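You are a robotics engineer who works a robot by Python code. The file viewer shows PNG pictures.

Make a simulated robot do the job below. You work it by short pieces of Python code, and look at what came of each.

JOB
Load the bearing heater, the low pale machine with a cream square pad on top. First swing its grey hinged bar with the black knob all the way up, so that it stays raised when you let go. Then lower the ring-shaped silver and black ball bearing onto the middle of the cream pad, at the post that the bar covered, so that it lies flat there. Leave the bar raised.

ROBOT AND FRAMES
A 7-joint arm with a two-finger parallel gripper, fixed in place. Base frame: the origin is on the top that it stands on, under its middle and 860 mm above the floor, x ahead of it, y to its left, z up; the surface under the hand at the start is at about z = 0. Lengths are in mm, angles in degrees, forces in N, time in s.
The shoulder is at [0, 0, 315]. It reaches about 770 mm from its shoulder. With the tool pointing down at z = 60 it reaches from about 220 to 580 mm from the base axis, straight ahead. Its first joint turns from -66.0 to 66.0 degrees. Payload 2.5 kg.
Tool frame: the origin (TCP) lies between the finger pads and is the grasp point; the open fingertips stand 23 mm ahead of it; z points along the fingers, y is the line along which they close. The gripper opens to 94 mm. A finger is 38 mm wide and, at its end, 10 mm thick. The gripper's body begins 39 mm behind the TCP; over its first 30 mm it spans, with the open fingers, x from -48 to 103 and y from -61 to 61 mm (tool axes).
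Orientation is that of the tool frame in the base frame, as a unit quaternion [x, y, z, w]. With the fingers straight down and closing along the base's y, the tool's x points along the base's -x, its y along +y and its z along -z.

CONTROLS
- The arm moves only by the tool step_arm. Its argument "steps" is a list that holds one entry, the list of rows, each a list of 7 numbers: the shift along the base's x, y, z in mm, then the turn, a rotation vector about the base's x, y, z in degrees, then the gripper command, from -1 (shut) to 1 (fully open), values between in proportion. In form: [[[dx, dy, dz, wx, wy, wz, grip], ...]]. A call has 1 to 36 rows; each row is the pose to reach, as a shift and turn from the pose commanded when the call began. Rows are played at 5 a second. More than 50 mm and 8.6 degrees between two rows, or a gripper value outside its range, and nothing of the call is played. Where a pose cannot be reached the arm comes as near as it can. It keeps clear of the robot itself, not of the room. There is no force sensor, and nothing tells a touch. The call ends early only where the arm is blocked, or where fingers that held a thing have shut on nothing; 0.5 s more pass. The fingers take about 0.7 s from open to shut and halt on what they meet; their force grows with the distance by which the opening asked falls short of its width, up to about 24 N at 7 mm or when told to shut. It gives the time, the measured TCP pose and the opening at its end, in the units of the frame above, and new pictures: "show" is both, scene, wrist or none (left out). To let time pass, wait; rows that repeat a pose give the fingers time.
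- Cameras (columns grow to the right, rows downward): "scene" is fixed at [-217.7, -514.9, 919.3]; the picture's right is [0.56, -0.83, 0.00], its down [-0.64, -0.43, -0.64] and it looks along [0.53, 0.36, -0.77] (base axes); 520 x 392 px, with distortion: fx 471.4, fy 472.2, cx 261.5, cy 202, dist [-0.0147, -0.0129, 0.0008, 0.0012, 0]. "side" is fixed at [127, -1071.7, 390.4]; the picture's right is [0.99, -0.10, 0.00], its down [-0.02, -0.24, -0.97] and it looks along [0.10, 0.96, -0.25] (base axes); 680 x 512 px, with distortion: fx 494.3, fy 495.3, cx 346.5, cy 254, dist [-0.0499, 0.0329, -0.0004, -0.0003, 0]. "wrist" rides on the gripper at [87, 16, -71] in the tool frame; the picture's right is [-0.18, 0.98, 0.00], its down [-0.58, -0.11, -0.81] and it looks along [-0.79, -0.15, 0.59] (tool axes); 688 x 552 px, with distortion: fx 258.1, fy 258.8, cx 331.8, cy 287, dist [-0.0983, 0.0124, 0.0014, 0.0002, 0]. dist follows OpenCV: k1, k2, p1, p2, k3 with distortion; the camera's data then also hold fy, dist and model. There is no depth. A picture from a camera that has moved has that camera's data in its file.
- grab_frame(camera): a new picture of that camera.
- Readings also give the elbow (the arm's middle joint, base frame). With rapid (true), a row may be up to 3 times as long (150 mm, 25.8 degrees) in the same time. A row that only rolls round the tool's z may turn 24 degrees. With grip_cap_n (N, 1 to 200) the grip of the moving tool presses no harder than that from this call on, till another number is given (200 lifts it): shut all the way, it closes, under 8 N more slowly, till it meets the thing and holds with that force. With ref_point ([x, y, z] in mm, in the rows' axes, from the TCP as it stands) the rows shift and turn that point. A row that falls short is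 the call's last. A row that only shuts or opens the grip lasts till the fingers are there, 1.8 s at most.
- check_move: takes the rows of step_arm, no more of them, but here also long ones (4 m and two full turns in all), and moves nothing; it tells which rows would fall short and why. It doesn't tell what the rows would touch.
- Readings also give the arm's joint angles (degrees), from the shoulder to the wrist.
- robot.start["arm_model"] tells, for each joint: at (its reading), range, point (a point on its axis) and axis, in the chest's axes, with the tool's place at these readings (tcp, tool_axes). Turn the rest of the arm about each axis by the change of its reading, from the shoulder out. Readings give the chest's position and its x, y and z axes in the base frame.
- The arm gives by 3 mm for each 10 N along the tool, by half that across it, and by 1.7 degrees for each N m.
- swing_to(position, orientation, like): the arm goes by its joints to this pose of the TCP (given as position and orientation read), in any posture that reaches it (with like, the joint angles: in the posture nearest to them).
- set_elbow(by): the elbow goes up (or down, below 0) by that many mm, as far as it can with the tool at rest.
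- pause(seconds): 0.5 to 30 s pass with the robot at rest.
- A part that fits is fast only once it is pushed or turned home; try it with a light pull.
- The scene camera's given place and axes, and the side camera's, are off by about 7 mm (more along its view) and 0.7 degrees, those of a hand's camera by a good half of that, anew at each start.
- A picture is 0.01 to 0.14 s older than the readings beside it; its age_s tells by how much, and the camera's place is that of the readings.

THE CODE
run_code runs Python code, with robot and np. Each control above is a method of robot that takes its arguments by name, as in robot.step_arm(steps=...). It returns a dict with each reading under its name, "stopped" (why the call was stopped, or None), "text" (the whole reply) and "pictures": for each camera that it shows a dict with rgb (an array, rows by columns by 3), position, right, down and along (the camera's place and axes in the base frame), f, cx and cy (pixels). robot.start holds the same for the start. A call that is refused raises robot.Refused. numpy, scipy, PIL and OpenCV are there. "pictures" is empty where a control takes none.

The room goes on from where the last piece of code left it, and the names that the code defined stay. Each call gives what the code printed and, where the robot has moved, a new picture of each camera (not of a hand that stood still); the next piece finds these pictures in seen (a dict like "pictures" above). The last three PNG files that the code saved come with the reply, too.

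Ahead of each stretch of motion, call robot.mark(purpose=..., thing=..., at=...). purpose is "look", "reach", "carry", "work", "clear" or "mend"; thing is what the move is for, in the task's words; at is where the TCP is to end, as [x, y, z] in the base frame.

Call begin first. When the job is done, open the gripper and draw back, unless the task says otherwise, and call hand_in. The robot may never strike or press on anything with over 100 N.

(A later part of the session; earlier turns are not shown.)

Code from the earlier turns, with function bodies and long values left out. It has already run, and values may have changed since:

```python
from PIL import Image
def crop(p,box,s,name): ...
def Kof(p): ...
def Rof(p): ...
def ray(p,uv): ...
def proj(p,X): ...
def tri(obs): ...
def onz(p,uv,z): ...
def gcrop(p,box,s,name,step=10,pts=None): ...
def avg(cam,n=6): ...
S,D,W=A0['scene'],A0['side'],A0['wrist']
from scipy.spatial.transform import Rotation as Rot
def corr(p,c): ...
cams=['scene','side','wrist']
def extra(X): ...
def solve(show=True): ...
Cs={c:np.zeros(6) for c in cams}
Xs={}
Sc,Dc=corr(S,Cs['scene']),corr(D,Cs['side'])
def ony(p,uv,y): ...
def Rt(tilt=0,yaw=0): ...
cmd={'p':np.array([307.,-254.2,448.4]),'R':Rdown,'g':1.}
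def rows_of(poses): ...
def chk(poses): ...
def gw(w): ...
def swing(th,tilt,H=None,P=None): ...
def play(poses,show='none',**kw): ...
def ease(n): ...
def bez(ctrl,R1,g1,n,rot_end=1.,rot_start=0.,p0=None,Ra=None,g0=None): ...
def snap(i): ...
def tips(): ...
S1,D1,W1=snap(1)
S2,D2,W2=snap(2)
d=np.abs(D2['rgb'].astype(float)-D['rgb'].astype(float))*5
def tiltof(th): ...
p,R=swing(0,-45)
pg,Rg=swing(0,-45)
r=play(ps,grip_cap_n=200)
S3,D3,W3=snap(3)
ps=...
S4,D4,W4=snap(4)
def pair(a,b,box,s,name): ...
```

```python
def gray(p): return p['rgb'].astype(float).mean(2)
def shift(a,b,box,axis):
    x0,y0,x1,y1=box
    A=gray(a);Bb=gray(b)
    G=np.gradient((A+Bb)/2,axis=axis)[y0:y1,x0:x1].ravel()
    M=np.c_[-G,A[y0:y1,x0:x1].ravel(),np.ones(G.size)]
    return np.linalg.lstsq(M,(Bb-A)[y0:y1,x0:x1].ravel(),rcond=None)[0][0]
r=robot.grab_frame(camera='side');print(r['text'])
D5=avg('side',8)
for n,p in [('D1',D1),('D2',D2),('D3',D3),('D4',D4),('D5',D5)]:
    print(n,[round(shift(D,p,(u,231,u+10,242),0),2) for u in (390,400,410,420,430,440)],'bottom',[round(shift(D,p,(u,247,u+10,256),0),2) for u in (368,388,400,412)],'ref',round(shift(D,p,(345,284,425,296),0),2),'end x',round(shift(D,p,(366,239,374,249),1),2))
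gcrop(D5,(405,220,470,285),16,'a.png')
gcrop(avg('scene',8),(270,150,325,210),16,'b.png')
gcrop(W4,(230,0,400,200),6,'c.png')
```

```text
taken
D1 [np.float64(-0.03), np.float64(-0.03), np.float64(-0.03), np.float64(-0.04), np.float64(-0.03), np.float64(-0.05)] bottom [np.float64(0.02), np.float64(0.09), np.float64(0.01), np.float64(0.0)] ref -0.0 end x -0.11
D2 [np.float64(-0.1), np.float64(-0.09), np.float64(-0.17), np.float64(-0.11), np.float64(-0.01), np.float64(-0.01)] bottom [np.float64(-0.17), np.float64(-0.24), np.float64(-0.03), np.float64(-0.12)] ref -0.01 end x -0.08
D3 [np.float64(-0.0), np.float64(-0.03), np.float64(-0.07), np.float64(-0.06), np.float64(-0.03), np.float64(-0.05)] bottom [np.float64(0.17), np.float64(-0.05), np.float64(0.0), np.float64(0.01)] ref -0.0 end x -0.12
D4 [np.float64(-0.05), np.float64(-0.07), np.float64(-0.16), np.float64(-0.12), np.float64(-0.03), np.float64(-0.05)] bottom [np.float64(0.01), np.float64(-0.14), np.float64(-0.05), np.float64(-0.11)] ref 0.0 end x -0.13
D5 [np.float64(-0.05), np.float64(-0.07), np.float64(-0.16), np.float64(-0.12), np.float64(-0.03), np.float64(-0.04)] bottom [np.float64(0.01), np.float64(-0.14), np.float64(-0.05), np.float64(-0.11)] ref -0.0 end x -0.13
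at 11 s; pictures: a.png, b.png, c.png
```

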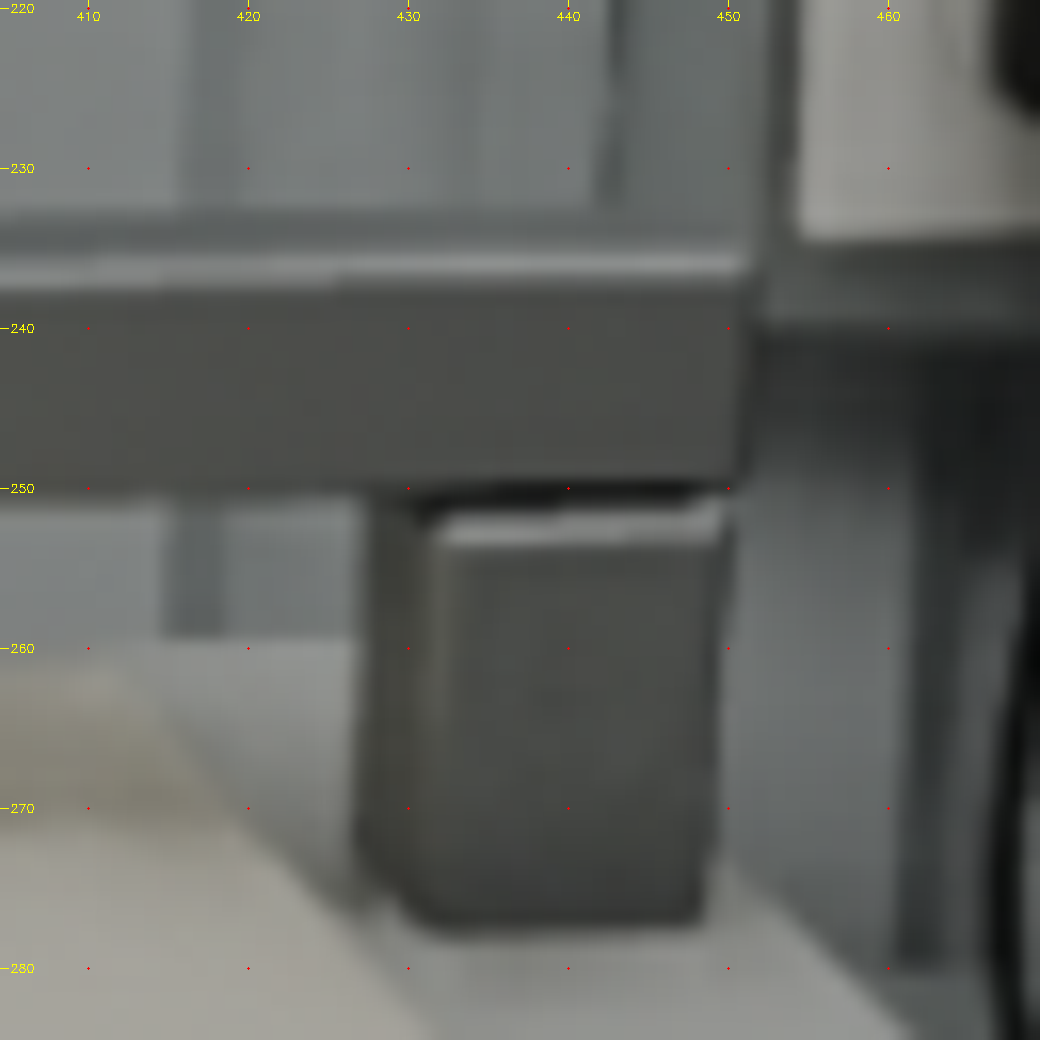

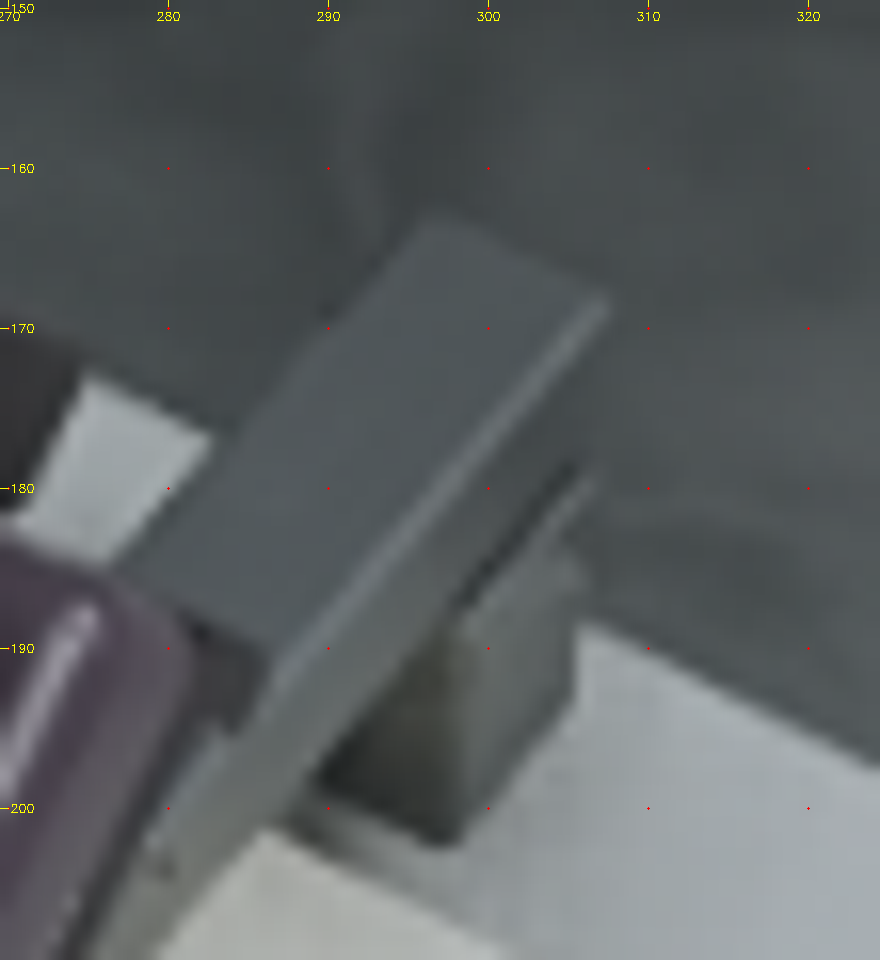

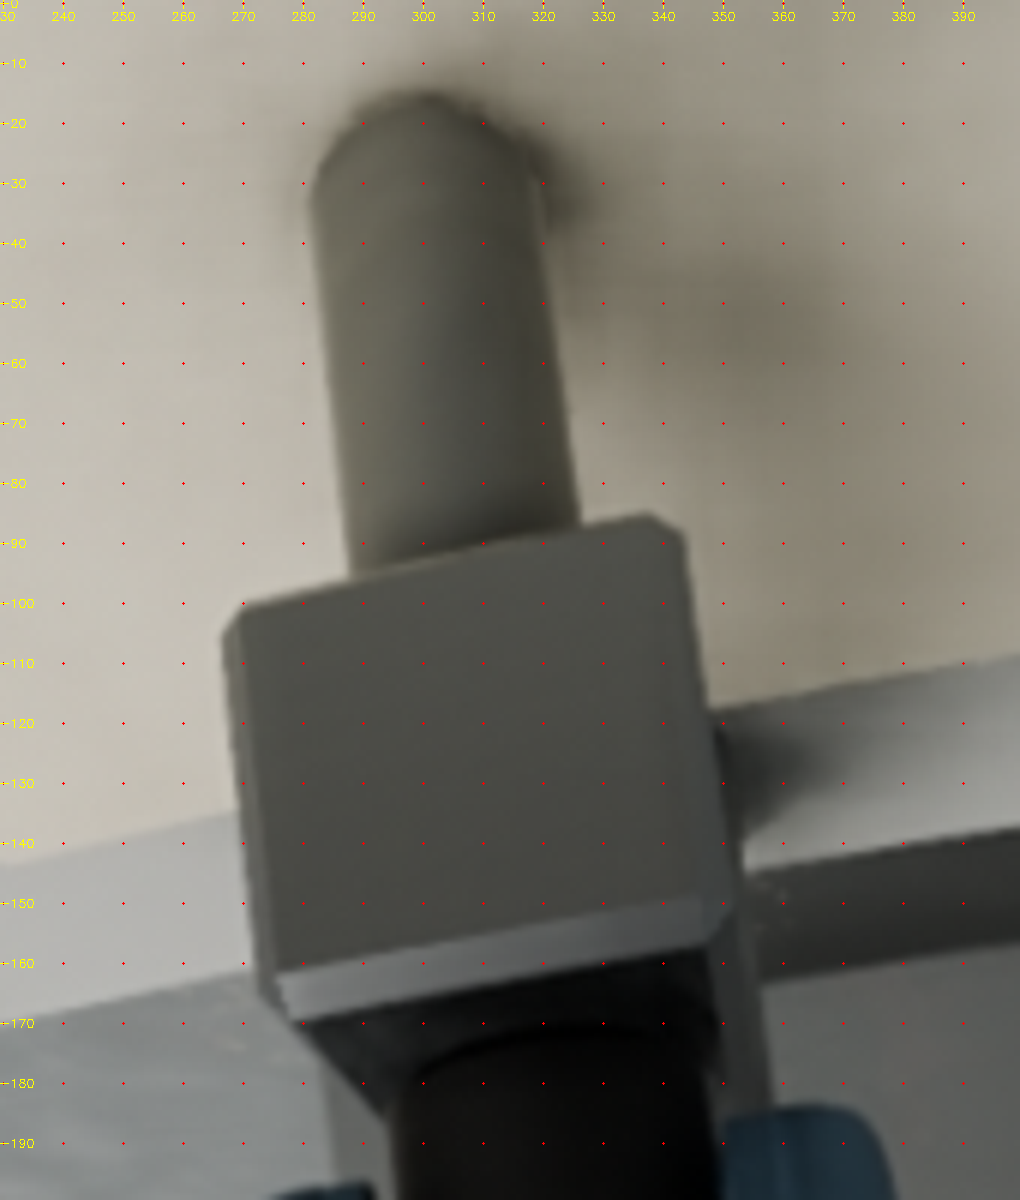

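```python
def onx(p,uv,x):
    o,d=ray(p,uv); return (o+d*(x-o[0])/d[0]).round(2)
def edge(p,v,u0,u1):
    g=gray(p)[v-1:v+2].mean(0); d=np.abs(np.gradient(g)); i=u0+np.argmax(d[u0:u1]); w=d[i-1:i+2]
    return (float((w*np.arange(i-1,i+2)).sum()/w.sum()),v)
for n,p,post,bar in [('W1',W1,[(60,292,305),(55,320,333)],[(102,279,292),(92,336,349)]),
                     ('W4',W4,[(70,278,292),(63,316,330)],[(128,262,271),(110,341,353)])]:
    a=[onx(p,edge(p,*e),271.2) for e in post]; b=[onx(p,edge(p,*e),253) for e in bar]
    print(n,'post',a,(a[0][1]+a[1][1])/2,'bar',b,(b[0][1]+b[1][1])/2)
gcrop(W3,(230,0,400,200),5,'a.png')
print('W2 knob',onz(W2,(311.7,112),234.3),'pad',onz(W2,(235,122),129),onz(W2,(426.5,84.3),129),'bar near',onz(W2,(260.5,17),200),onz(W2,(336,0),200),'far',onz(W2,(358.5,209),200))
```

```text
W1 post [array([ 271.2 , -207.3 ,  145.24]), array([ 271.2 , -190.34,  146.4 ])] -198.82 bar [array([ 253.  , -213.36,  187.08]), array([ 253.  , -184.04,  188.63])] -198.7
W4 post [array([ 271.2 , -207.82,  146.91]), array([ 271.2 , -190.54,  148.  ])] -199.18 bar [array([ 253.  , -212.19,  184.01]), array([ 253.  , -183.36,  183.61])] -197.775
W2 knob [ 272.1 -198.3  234.3] pad [ 349.6 -277.2  129. ] [ 350.9 -121.6  129. ] bar near [ 254.1 -211.9  200. ] [ 254.9 -183.6  200. ] far [ 400.7 -186.   200. ]
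at 11 s; pictures: a.png
```

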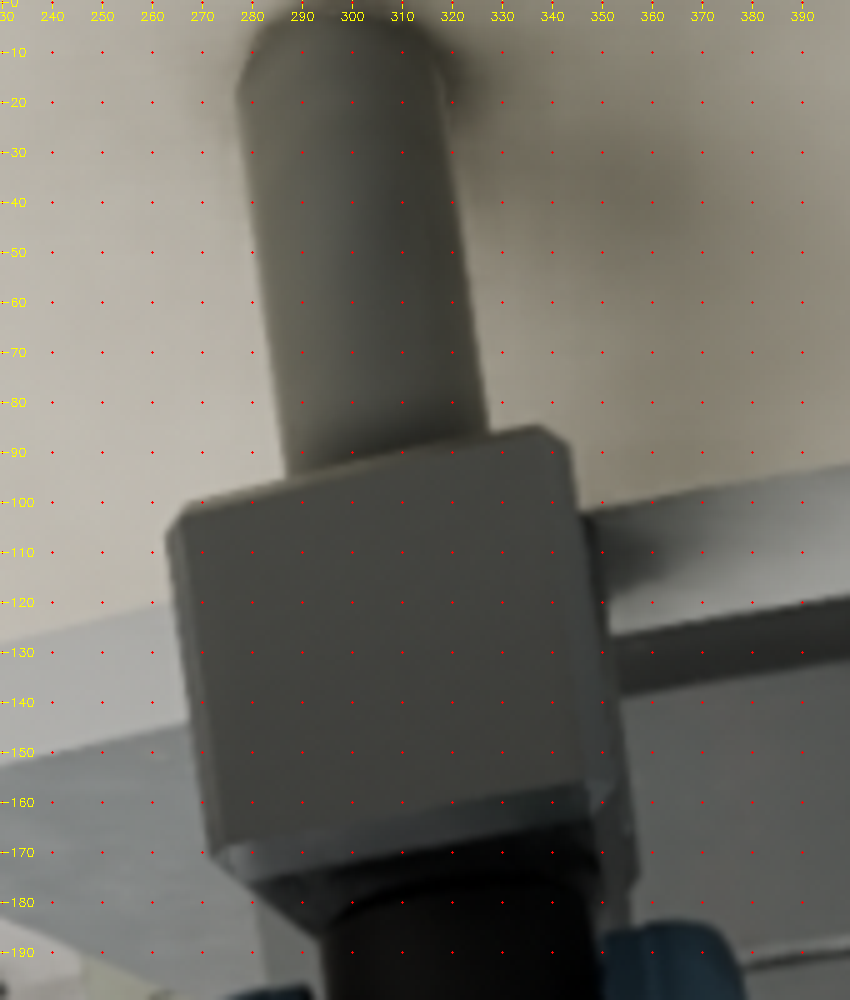

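```python
for n,p,post,bar in [('W3',W3,[(70,278,292),(63,316,330)],[(135,262,270),(95,341,353)])]:
    a=[onx(p,edge(p,*e),271.2) for e in post]; b=[onx(p,edge(p,*e),253) for e in bar]
    print(n,'post',a,(a[0][1]+a[1][1])/2,'bar',b,(b[0][1]+b[1][1])/2)
print('scene shifts S->S2: bar +y edge u',shift(S,S2,(253,209,261,216),1),'post',shift(S,S2,(260,222,276,228),1),'knob',shift(S,S2,(258,196,266,202),1),'bottom v',shift(S,S2,(257,214,263,222),0))
print(proj(Sc,[[252,-185,187],[252,-184,187],[252,-185,188]]))
d=(S2['rgb'].astype(float)-S['rgb'].astype(float))*3+128
pair(np.clip(d,0,255).astype(np.uint8),S2,(245,155,320,240),9,'a.png')
```

```text
W3 post [array([ 271.2 , -207.33,  151.24]), array([ 271.2 , -189.98,  152.39])] -198.655 bar [array([ 253.  , -212.84,  185.29]), array([ 253.  , -183.78,  177.4 ])] -198.31
scene shifts S->S2: bar +y edge u -0.8883174566699118 post -0.03027950019574043 knob -0.8144722107775576 bottom v 9.64445047803049e-05
[[256.86870244 211.79847728]
 [256.44978897 211.5743186 ]
 [256.86740227 211.48402915]]
at 11 s; pictures: a.png
```

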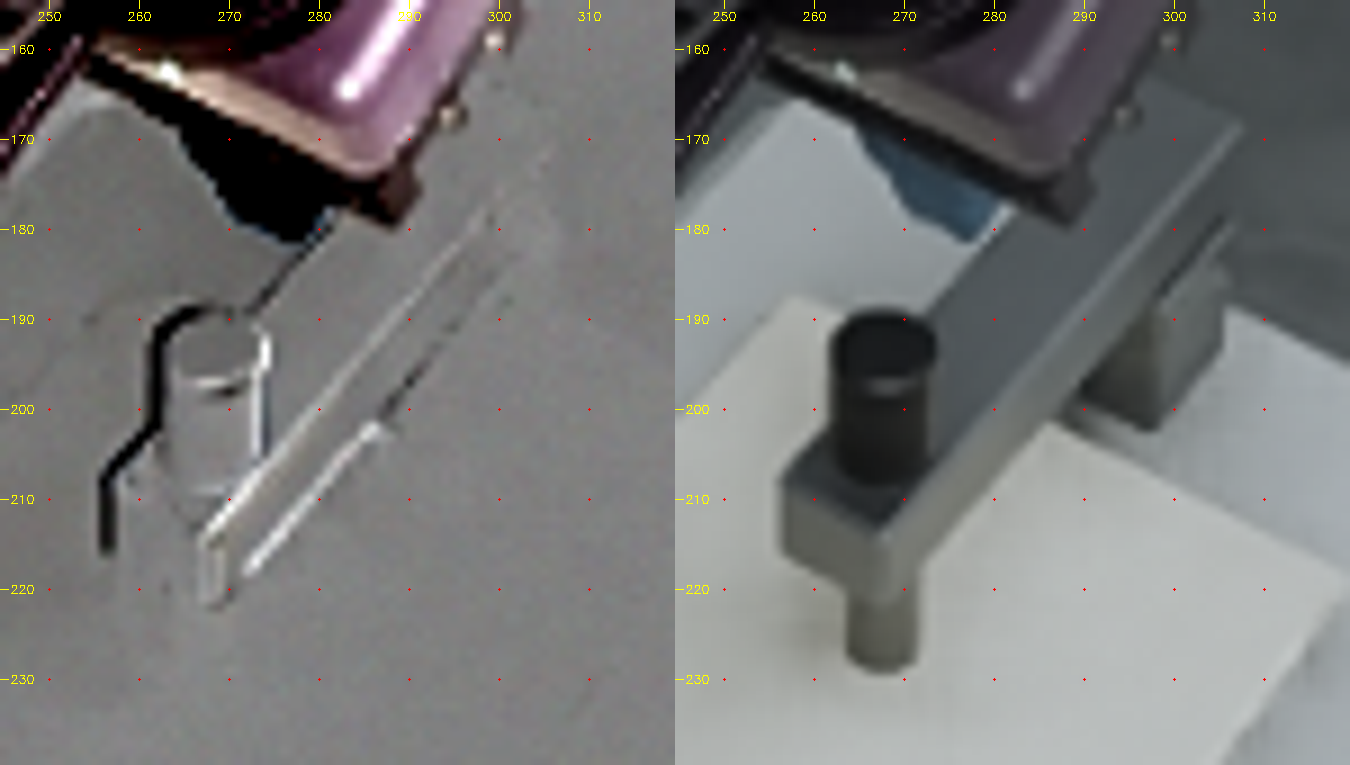

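```python
Hv=np.array([381.,-199.3,0]); Rk=Rt(-40)
K0=np.array([271.2,-199.3,0])
off=np.array([263.0,-199.3,235.8])-K0
def sw(psi,yaw=0,dz=0):
    k=Hv+Rot.from_euler('z',-psi,degrees=True).apply(K0-Hv)
    return k+Rot.from_euler('z',yaw,degrees=True).apply(off)+[0,0,dz],Rt(-40,yaw)
ps=[(*sw(0.6,0,3),-1),(*sw(1.2,-.5),-1),(*sw(2.6,-1.5),-1),(*sw(4,-3),-1),(*sw(4.8,-4),-1)]
robot.mark(purpose='work',thing='grey hinged bar',at=ps[-1][0].round(1).tolist())
play(ps)
S5,D5,W5=snap(5)
gcrop(W5,(230,0,400,280),4,'a.png')
```

```text
stopped None t 11.9 pos [263.5, -191.1, 235.6] err [ 0.1 -1.6 -0.2] rot err [-0.06  0.09 -0.17] w 23.1 j [39.9, 6.7, -10.2, 142.3, 89.1, 28.5, -126.7]
at 12 s; pictures: scene, wrist, side, a.png
```

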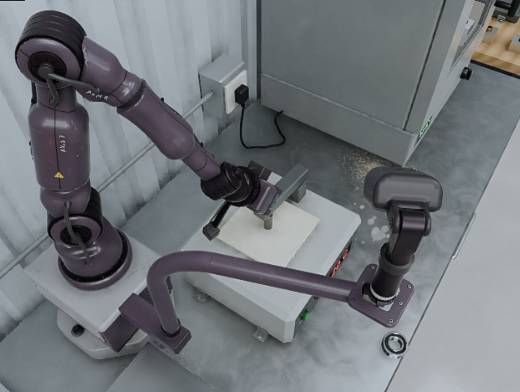

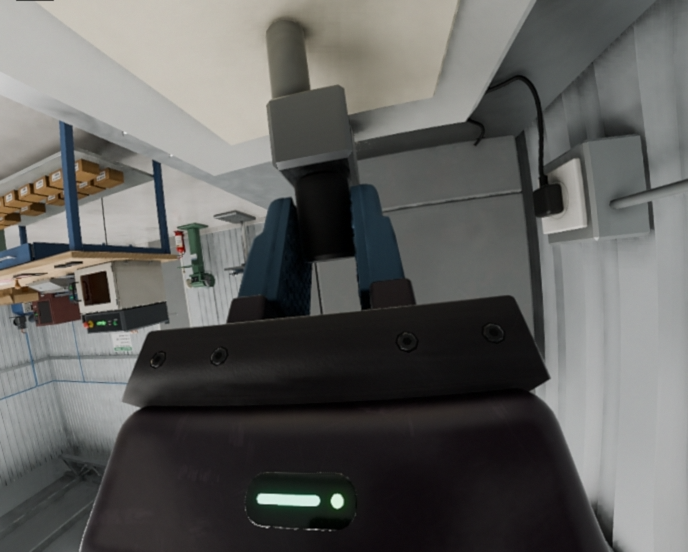

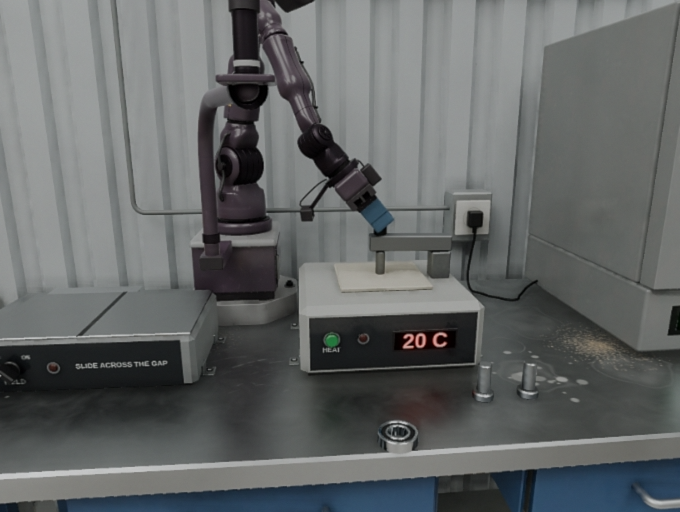

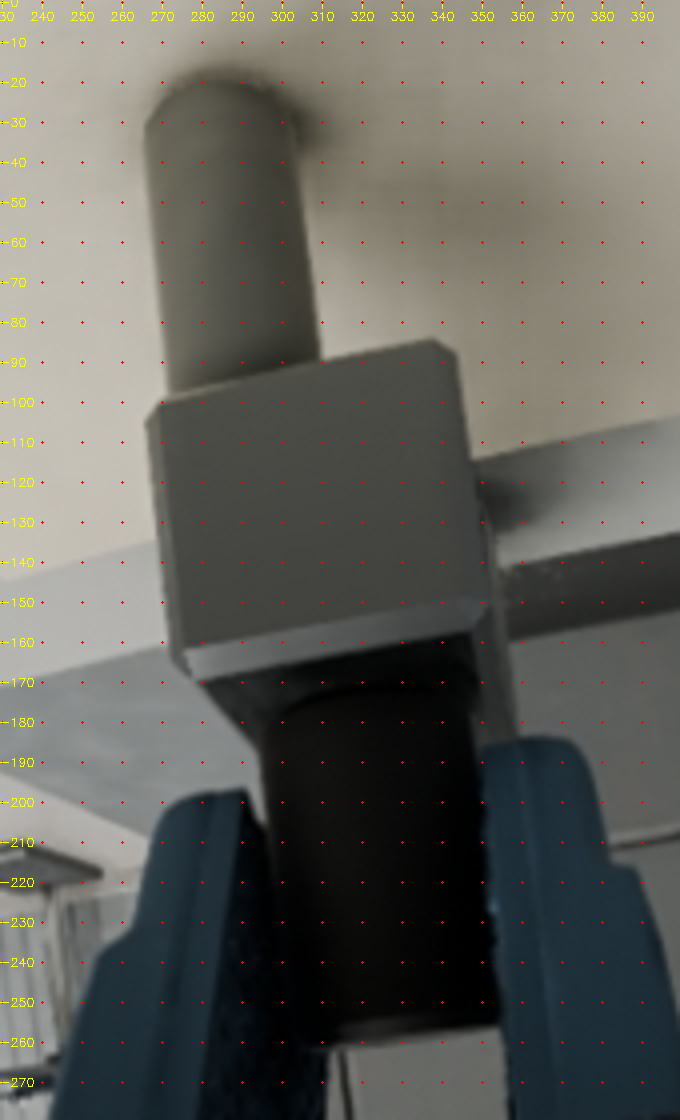

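```python
Sc,Dc,Wc=[corr(p,Cs[c]) for p,c in zip((S,D,W),cams)]
print('plug',tri([(Sc,(242,93)),(Dc,(475,218)),(Wc,(536,211))]))
print('oven corner bottom',onz(Sc,(403,166),0),onz(Dc,(640,351),0),'wall foot',onz(Sc,(160,188),0))
def sw(psi,yaw=None,tilt=None,dz=0):
    yaw=float(np.interp(psi,[4.8,20],[-4,-12])) if yaw is None else yaw
    tilt=float(np.interp(psi,[4.8,30],[-40,-28])) if tilt is None else tilt
    R=Rt(tilt,yaw)
    k=Hv+Rot.from_euler('z',-psi,degrees=True).apply(K0-Hv)+[0,0,225.8+dz]
    return k-R.apply([0,0,13]),R
print(sw(4.8)[0],cmd['p'])
chk([(*sw(a),-1) for a in range(10,181,10)]);
```

```text
plug (array([541.8,  57.8, 181.9]), [3.3, 0.6, 2.7])
oven corner bottom [ 725.1 -338.3    0. ] [ 734.2 -306.4    0. ] wall foot [299.3 149.2   0. ]
[ 263.24920051 -189.52927104  235.75857776] [ 263.40505884 -189.54016972  235.8       ]
every row is in reach
at 12 s; pictures: scene, wrist, side
```

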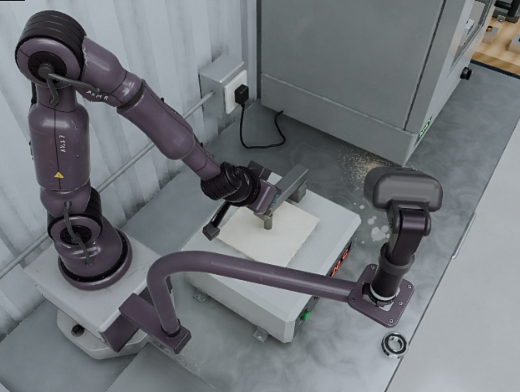

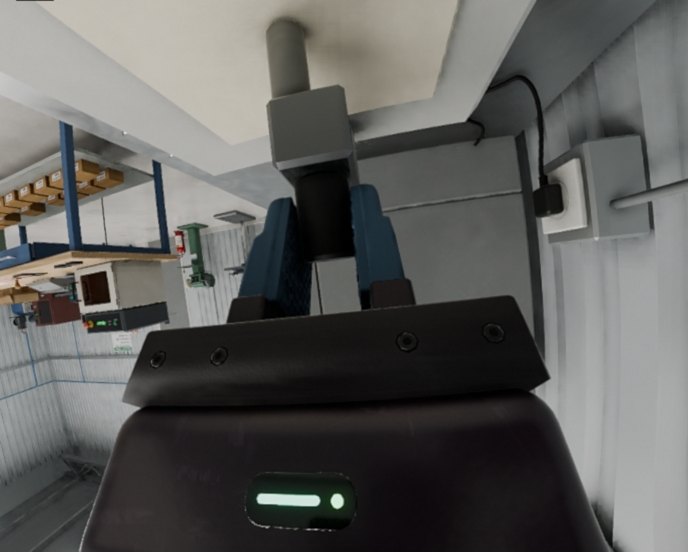

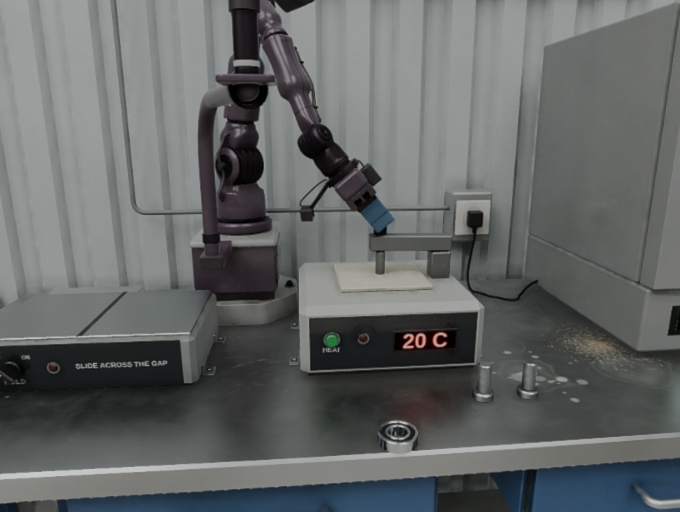

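```python
ps=[(*sw(a),-1) for a in 4.8+(70-4.8)*ease(12)]
robot.mark(purpose='work',thing='grey hinged bar',at=ps[-1][0].round(1).tolist())
play(ps,grip_cap_n=10)
S6,D6,W6=snap(6)
def barpts(psi):
    Q=np.array([[x,y,z] for x in(251.5,400.5) for y in(-213.5,-185) for z in(173,201)]+[[271.2,-199.3,234.5]])
    return Rot.from_euler('z',-psi,degrees=True).apply(Q-Hv)+Hv
gcrop(W6,(100,0,480,330),3,'a.png',step=20,pts=proj(W6,barpts(70)))
gcrop(D6,(345,170,480,290),8,'b.png',pts=proj(D6,barpts(70)))
```

```text
stopped None t 14.6 pos [338.4, -95.0, 236.2] err [ 0.9 -0.1 -1.1] rot err [ 0.04 -0.05 -0.05] w 23.4 j [9.5, 7.5, -7.7, 135.1, 19.4, 10.0, -23.1]
at 15 s; pictures: scene, wrist, side, a.png, b.png
```

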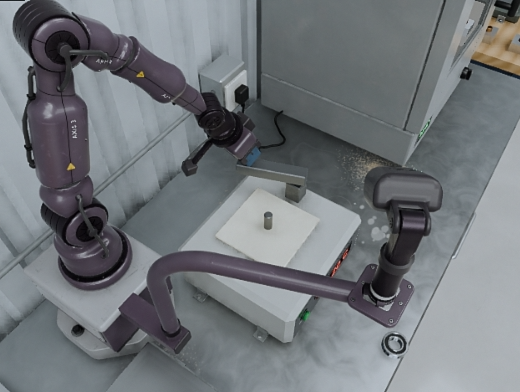

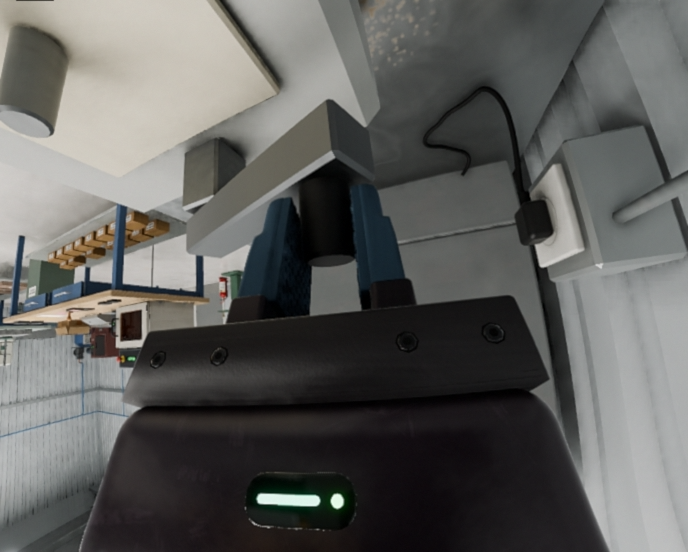

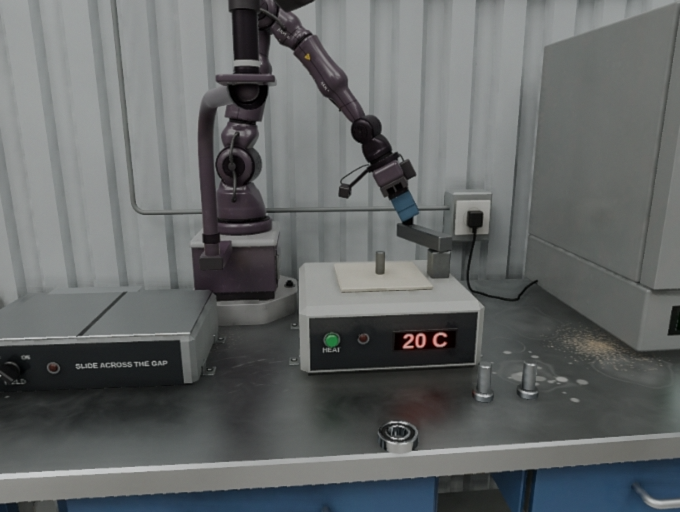

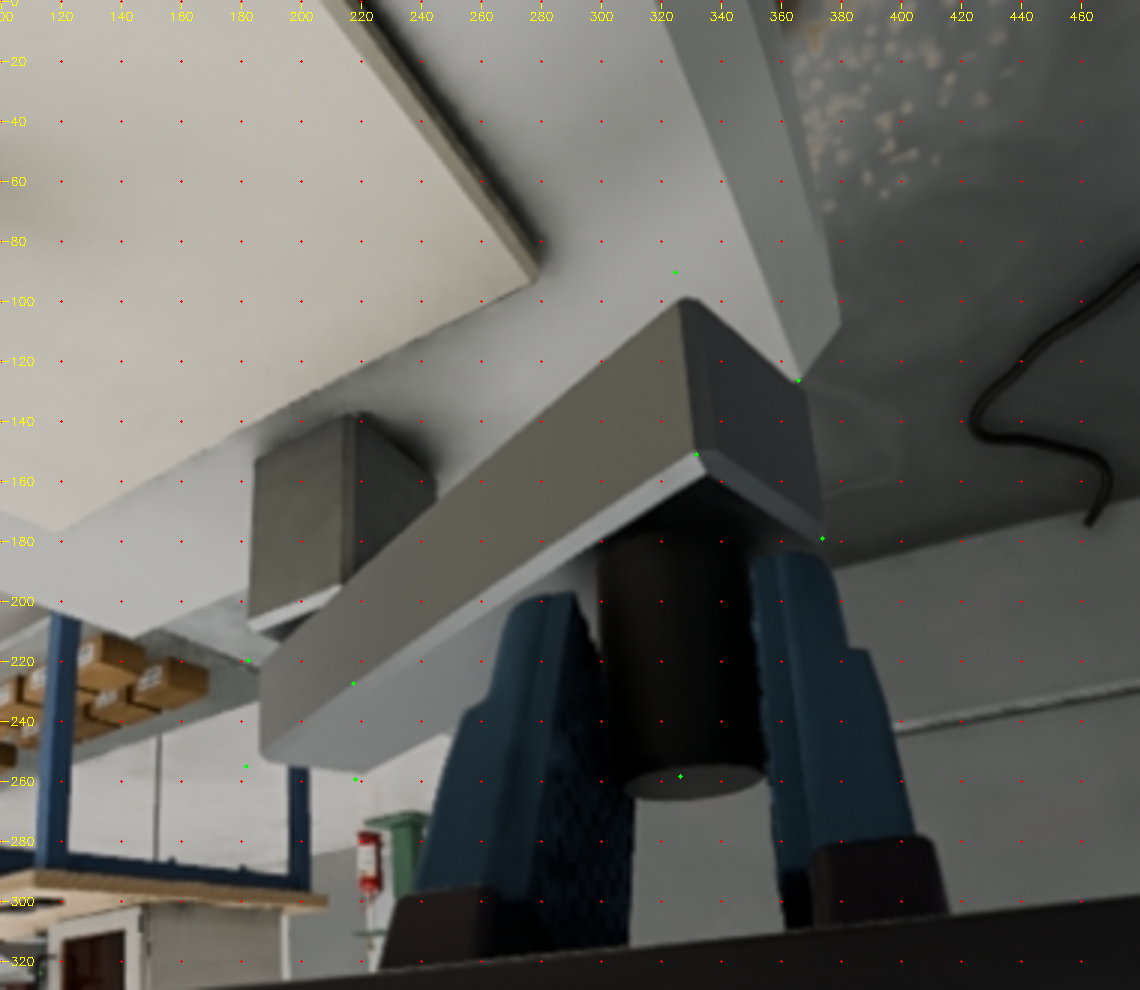

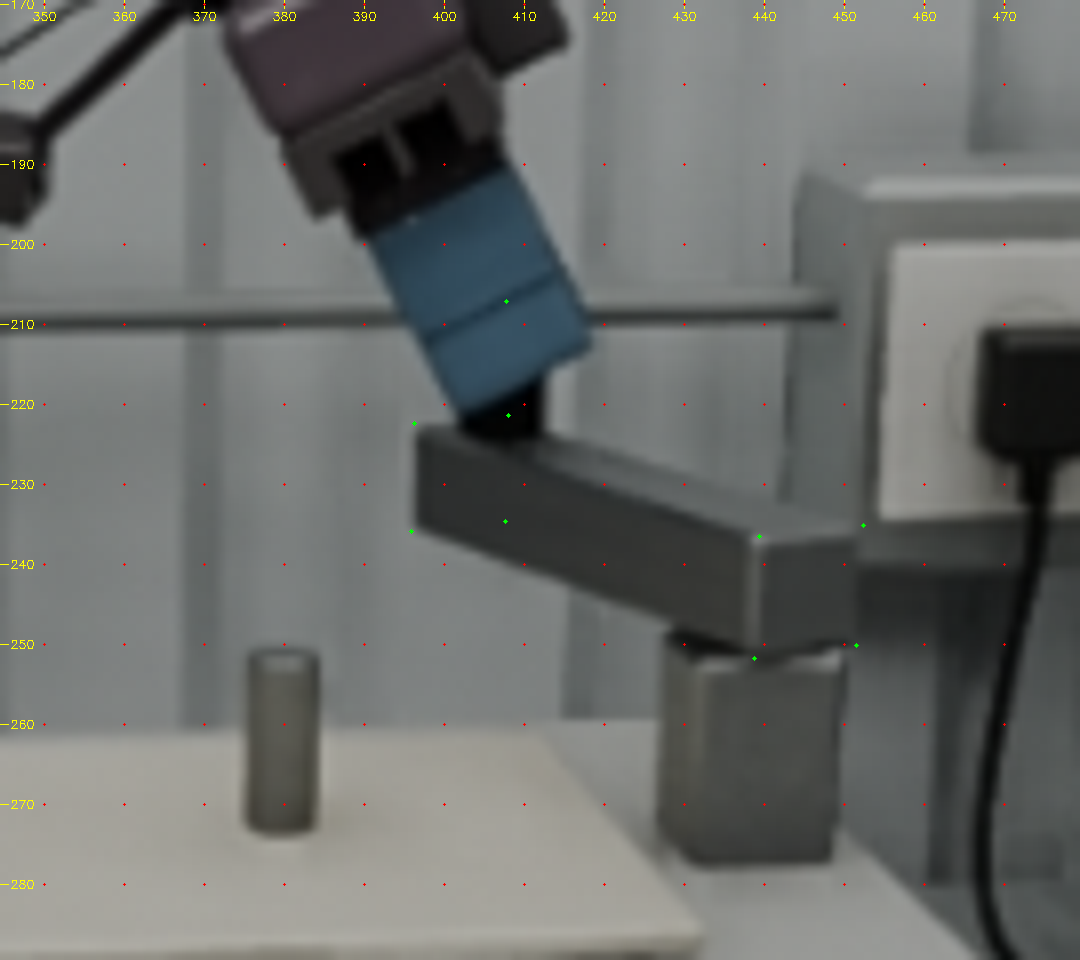

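```python
ps=[(*sw(a),-1) for a in 70+(94-70)*ease(6)]
robot.mark(purpose='work',thing='grey hinged bar',at=ps[-1][0].round(1).tolist())
play(ps)
S7,D7,W7=snap(7)
gcrop(W7,(100,0,480,330),3,'a.png',step=20,pts=proj(W7,barpts(94)))
gcrop(D7,(365,170,500,290),8,'b.png',pts=proj(D7,barpts(94)))
```

```text
stopped None t 16.1 pos [378.2, -89.2, 236.5] err [-4.5 -0.7 -0.8] rot err [ 0.1   0.53 -0.06] w 24.0 j [3.3, 13.7, -11.2, 126.6, 15.1, 12.9, -15.5]
at 16 s; pictures: scene, wrist, side, a.png, b.png
```

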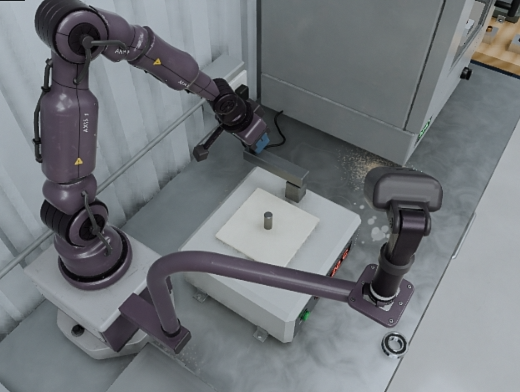

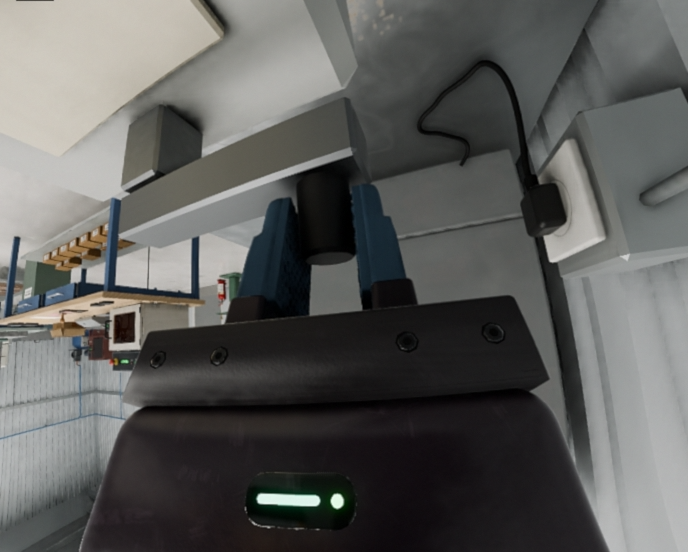

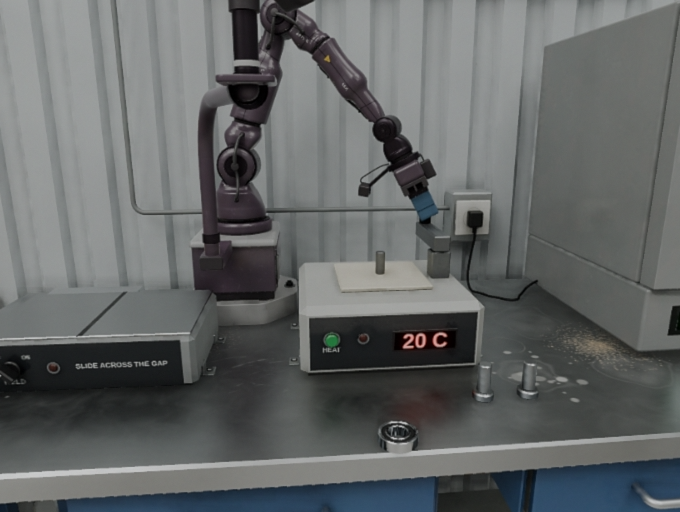

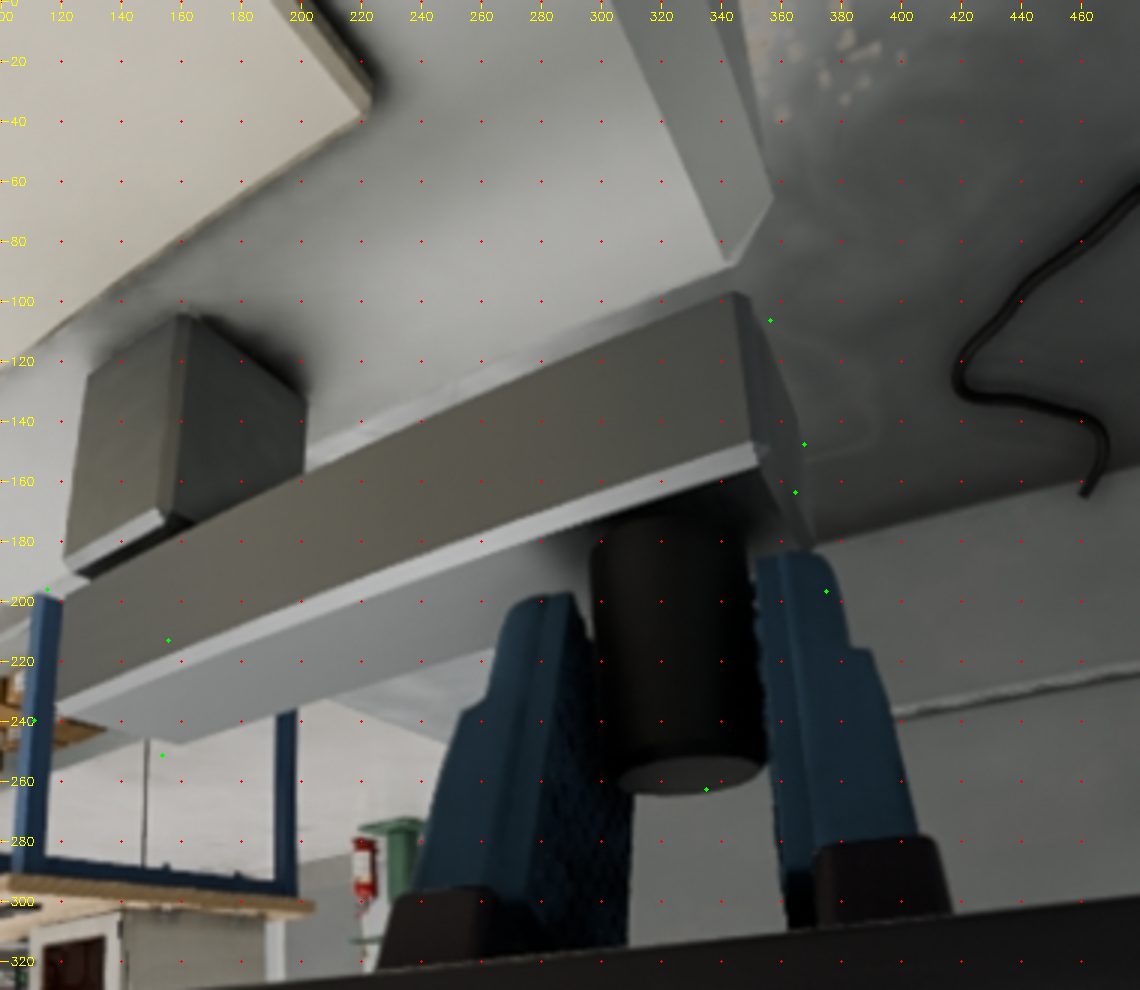

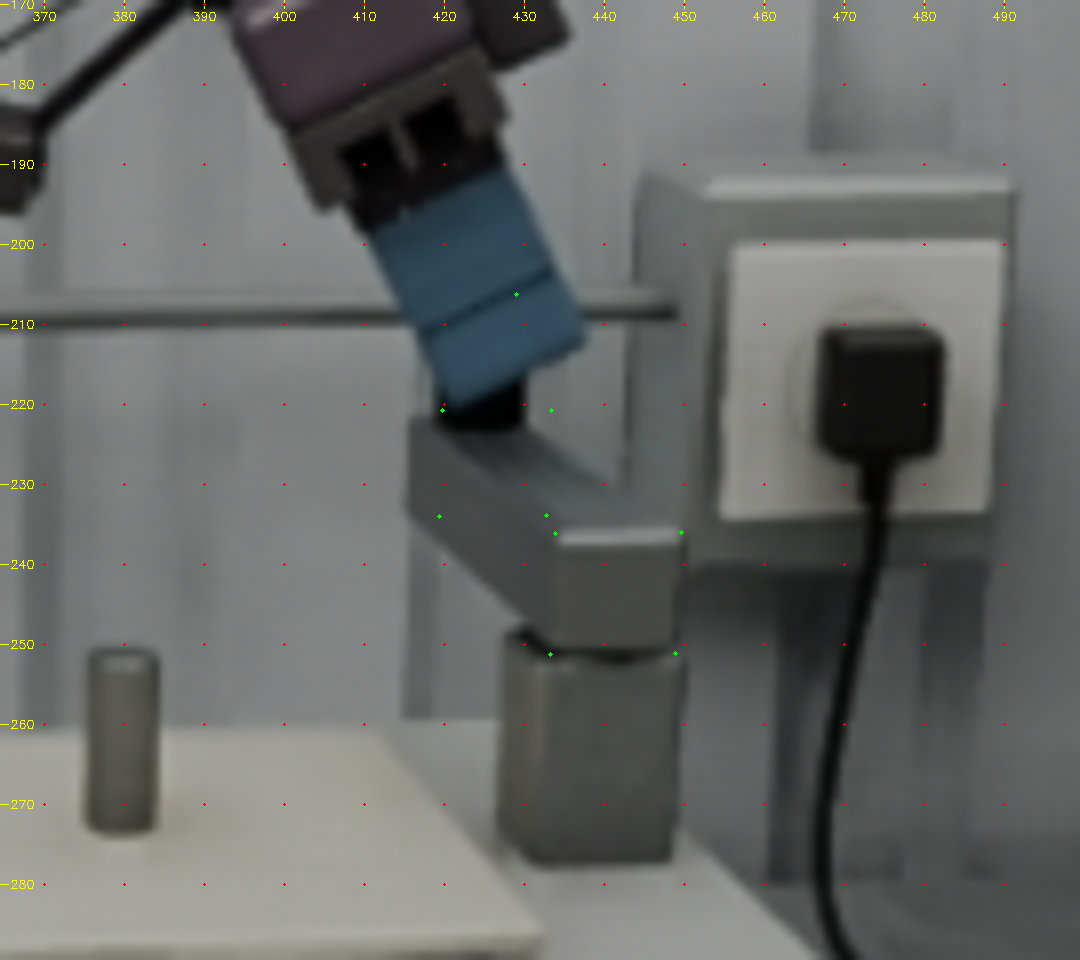

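```python
ps=[(*sw(93.3,dz=2),-1),(*sw(92.8,dz=4.5),-1),(*sw(92.5,dz=6),-1)]
robot.mark(purpose='work',thing='grey hinged bar',at=ps[-1][0].round(1).tolist())
play(ps)
S8,D8,W8=snap(8)
pair(D7,D8,(395,185,465,285),9,'a.png')
print('bar underside shift px',shift(D7,D8,(415,233,423,244),0))
gcrop(W6,(0,10,110,150),7,'b.png')
gcrop(S8,(245,195,295,240),18,'c.png')
```

```text
stopped None t 17.0 pos [379.8, -89.9, 237.9] err [-0.  -1.6 -5.4] rot err [-0.01  0.29 -0.2 ] w 24.0 j [3.0, 13.5, -11.6, 126.5, 14.9, 13.0, -15.2]
bar underside shift px 0.0384556886381836
at 17 s; pictures: scene, wrist, side, a.png, b.png, c.png
```

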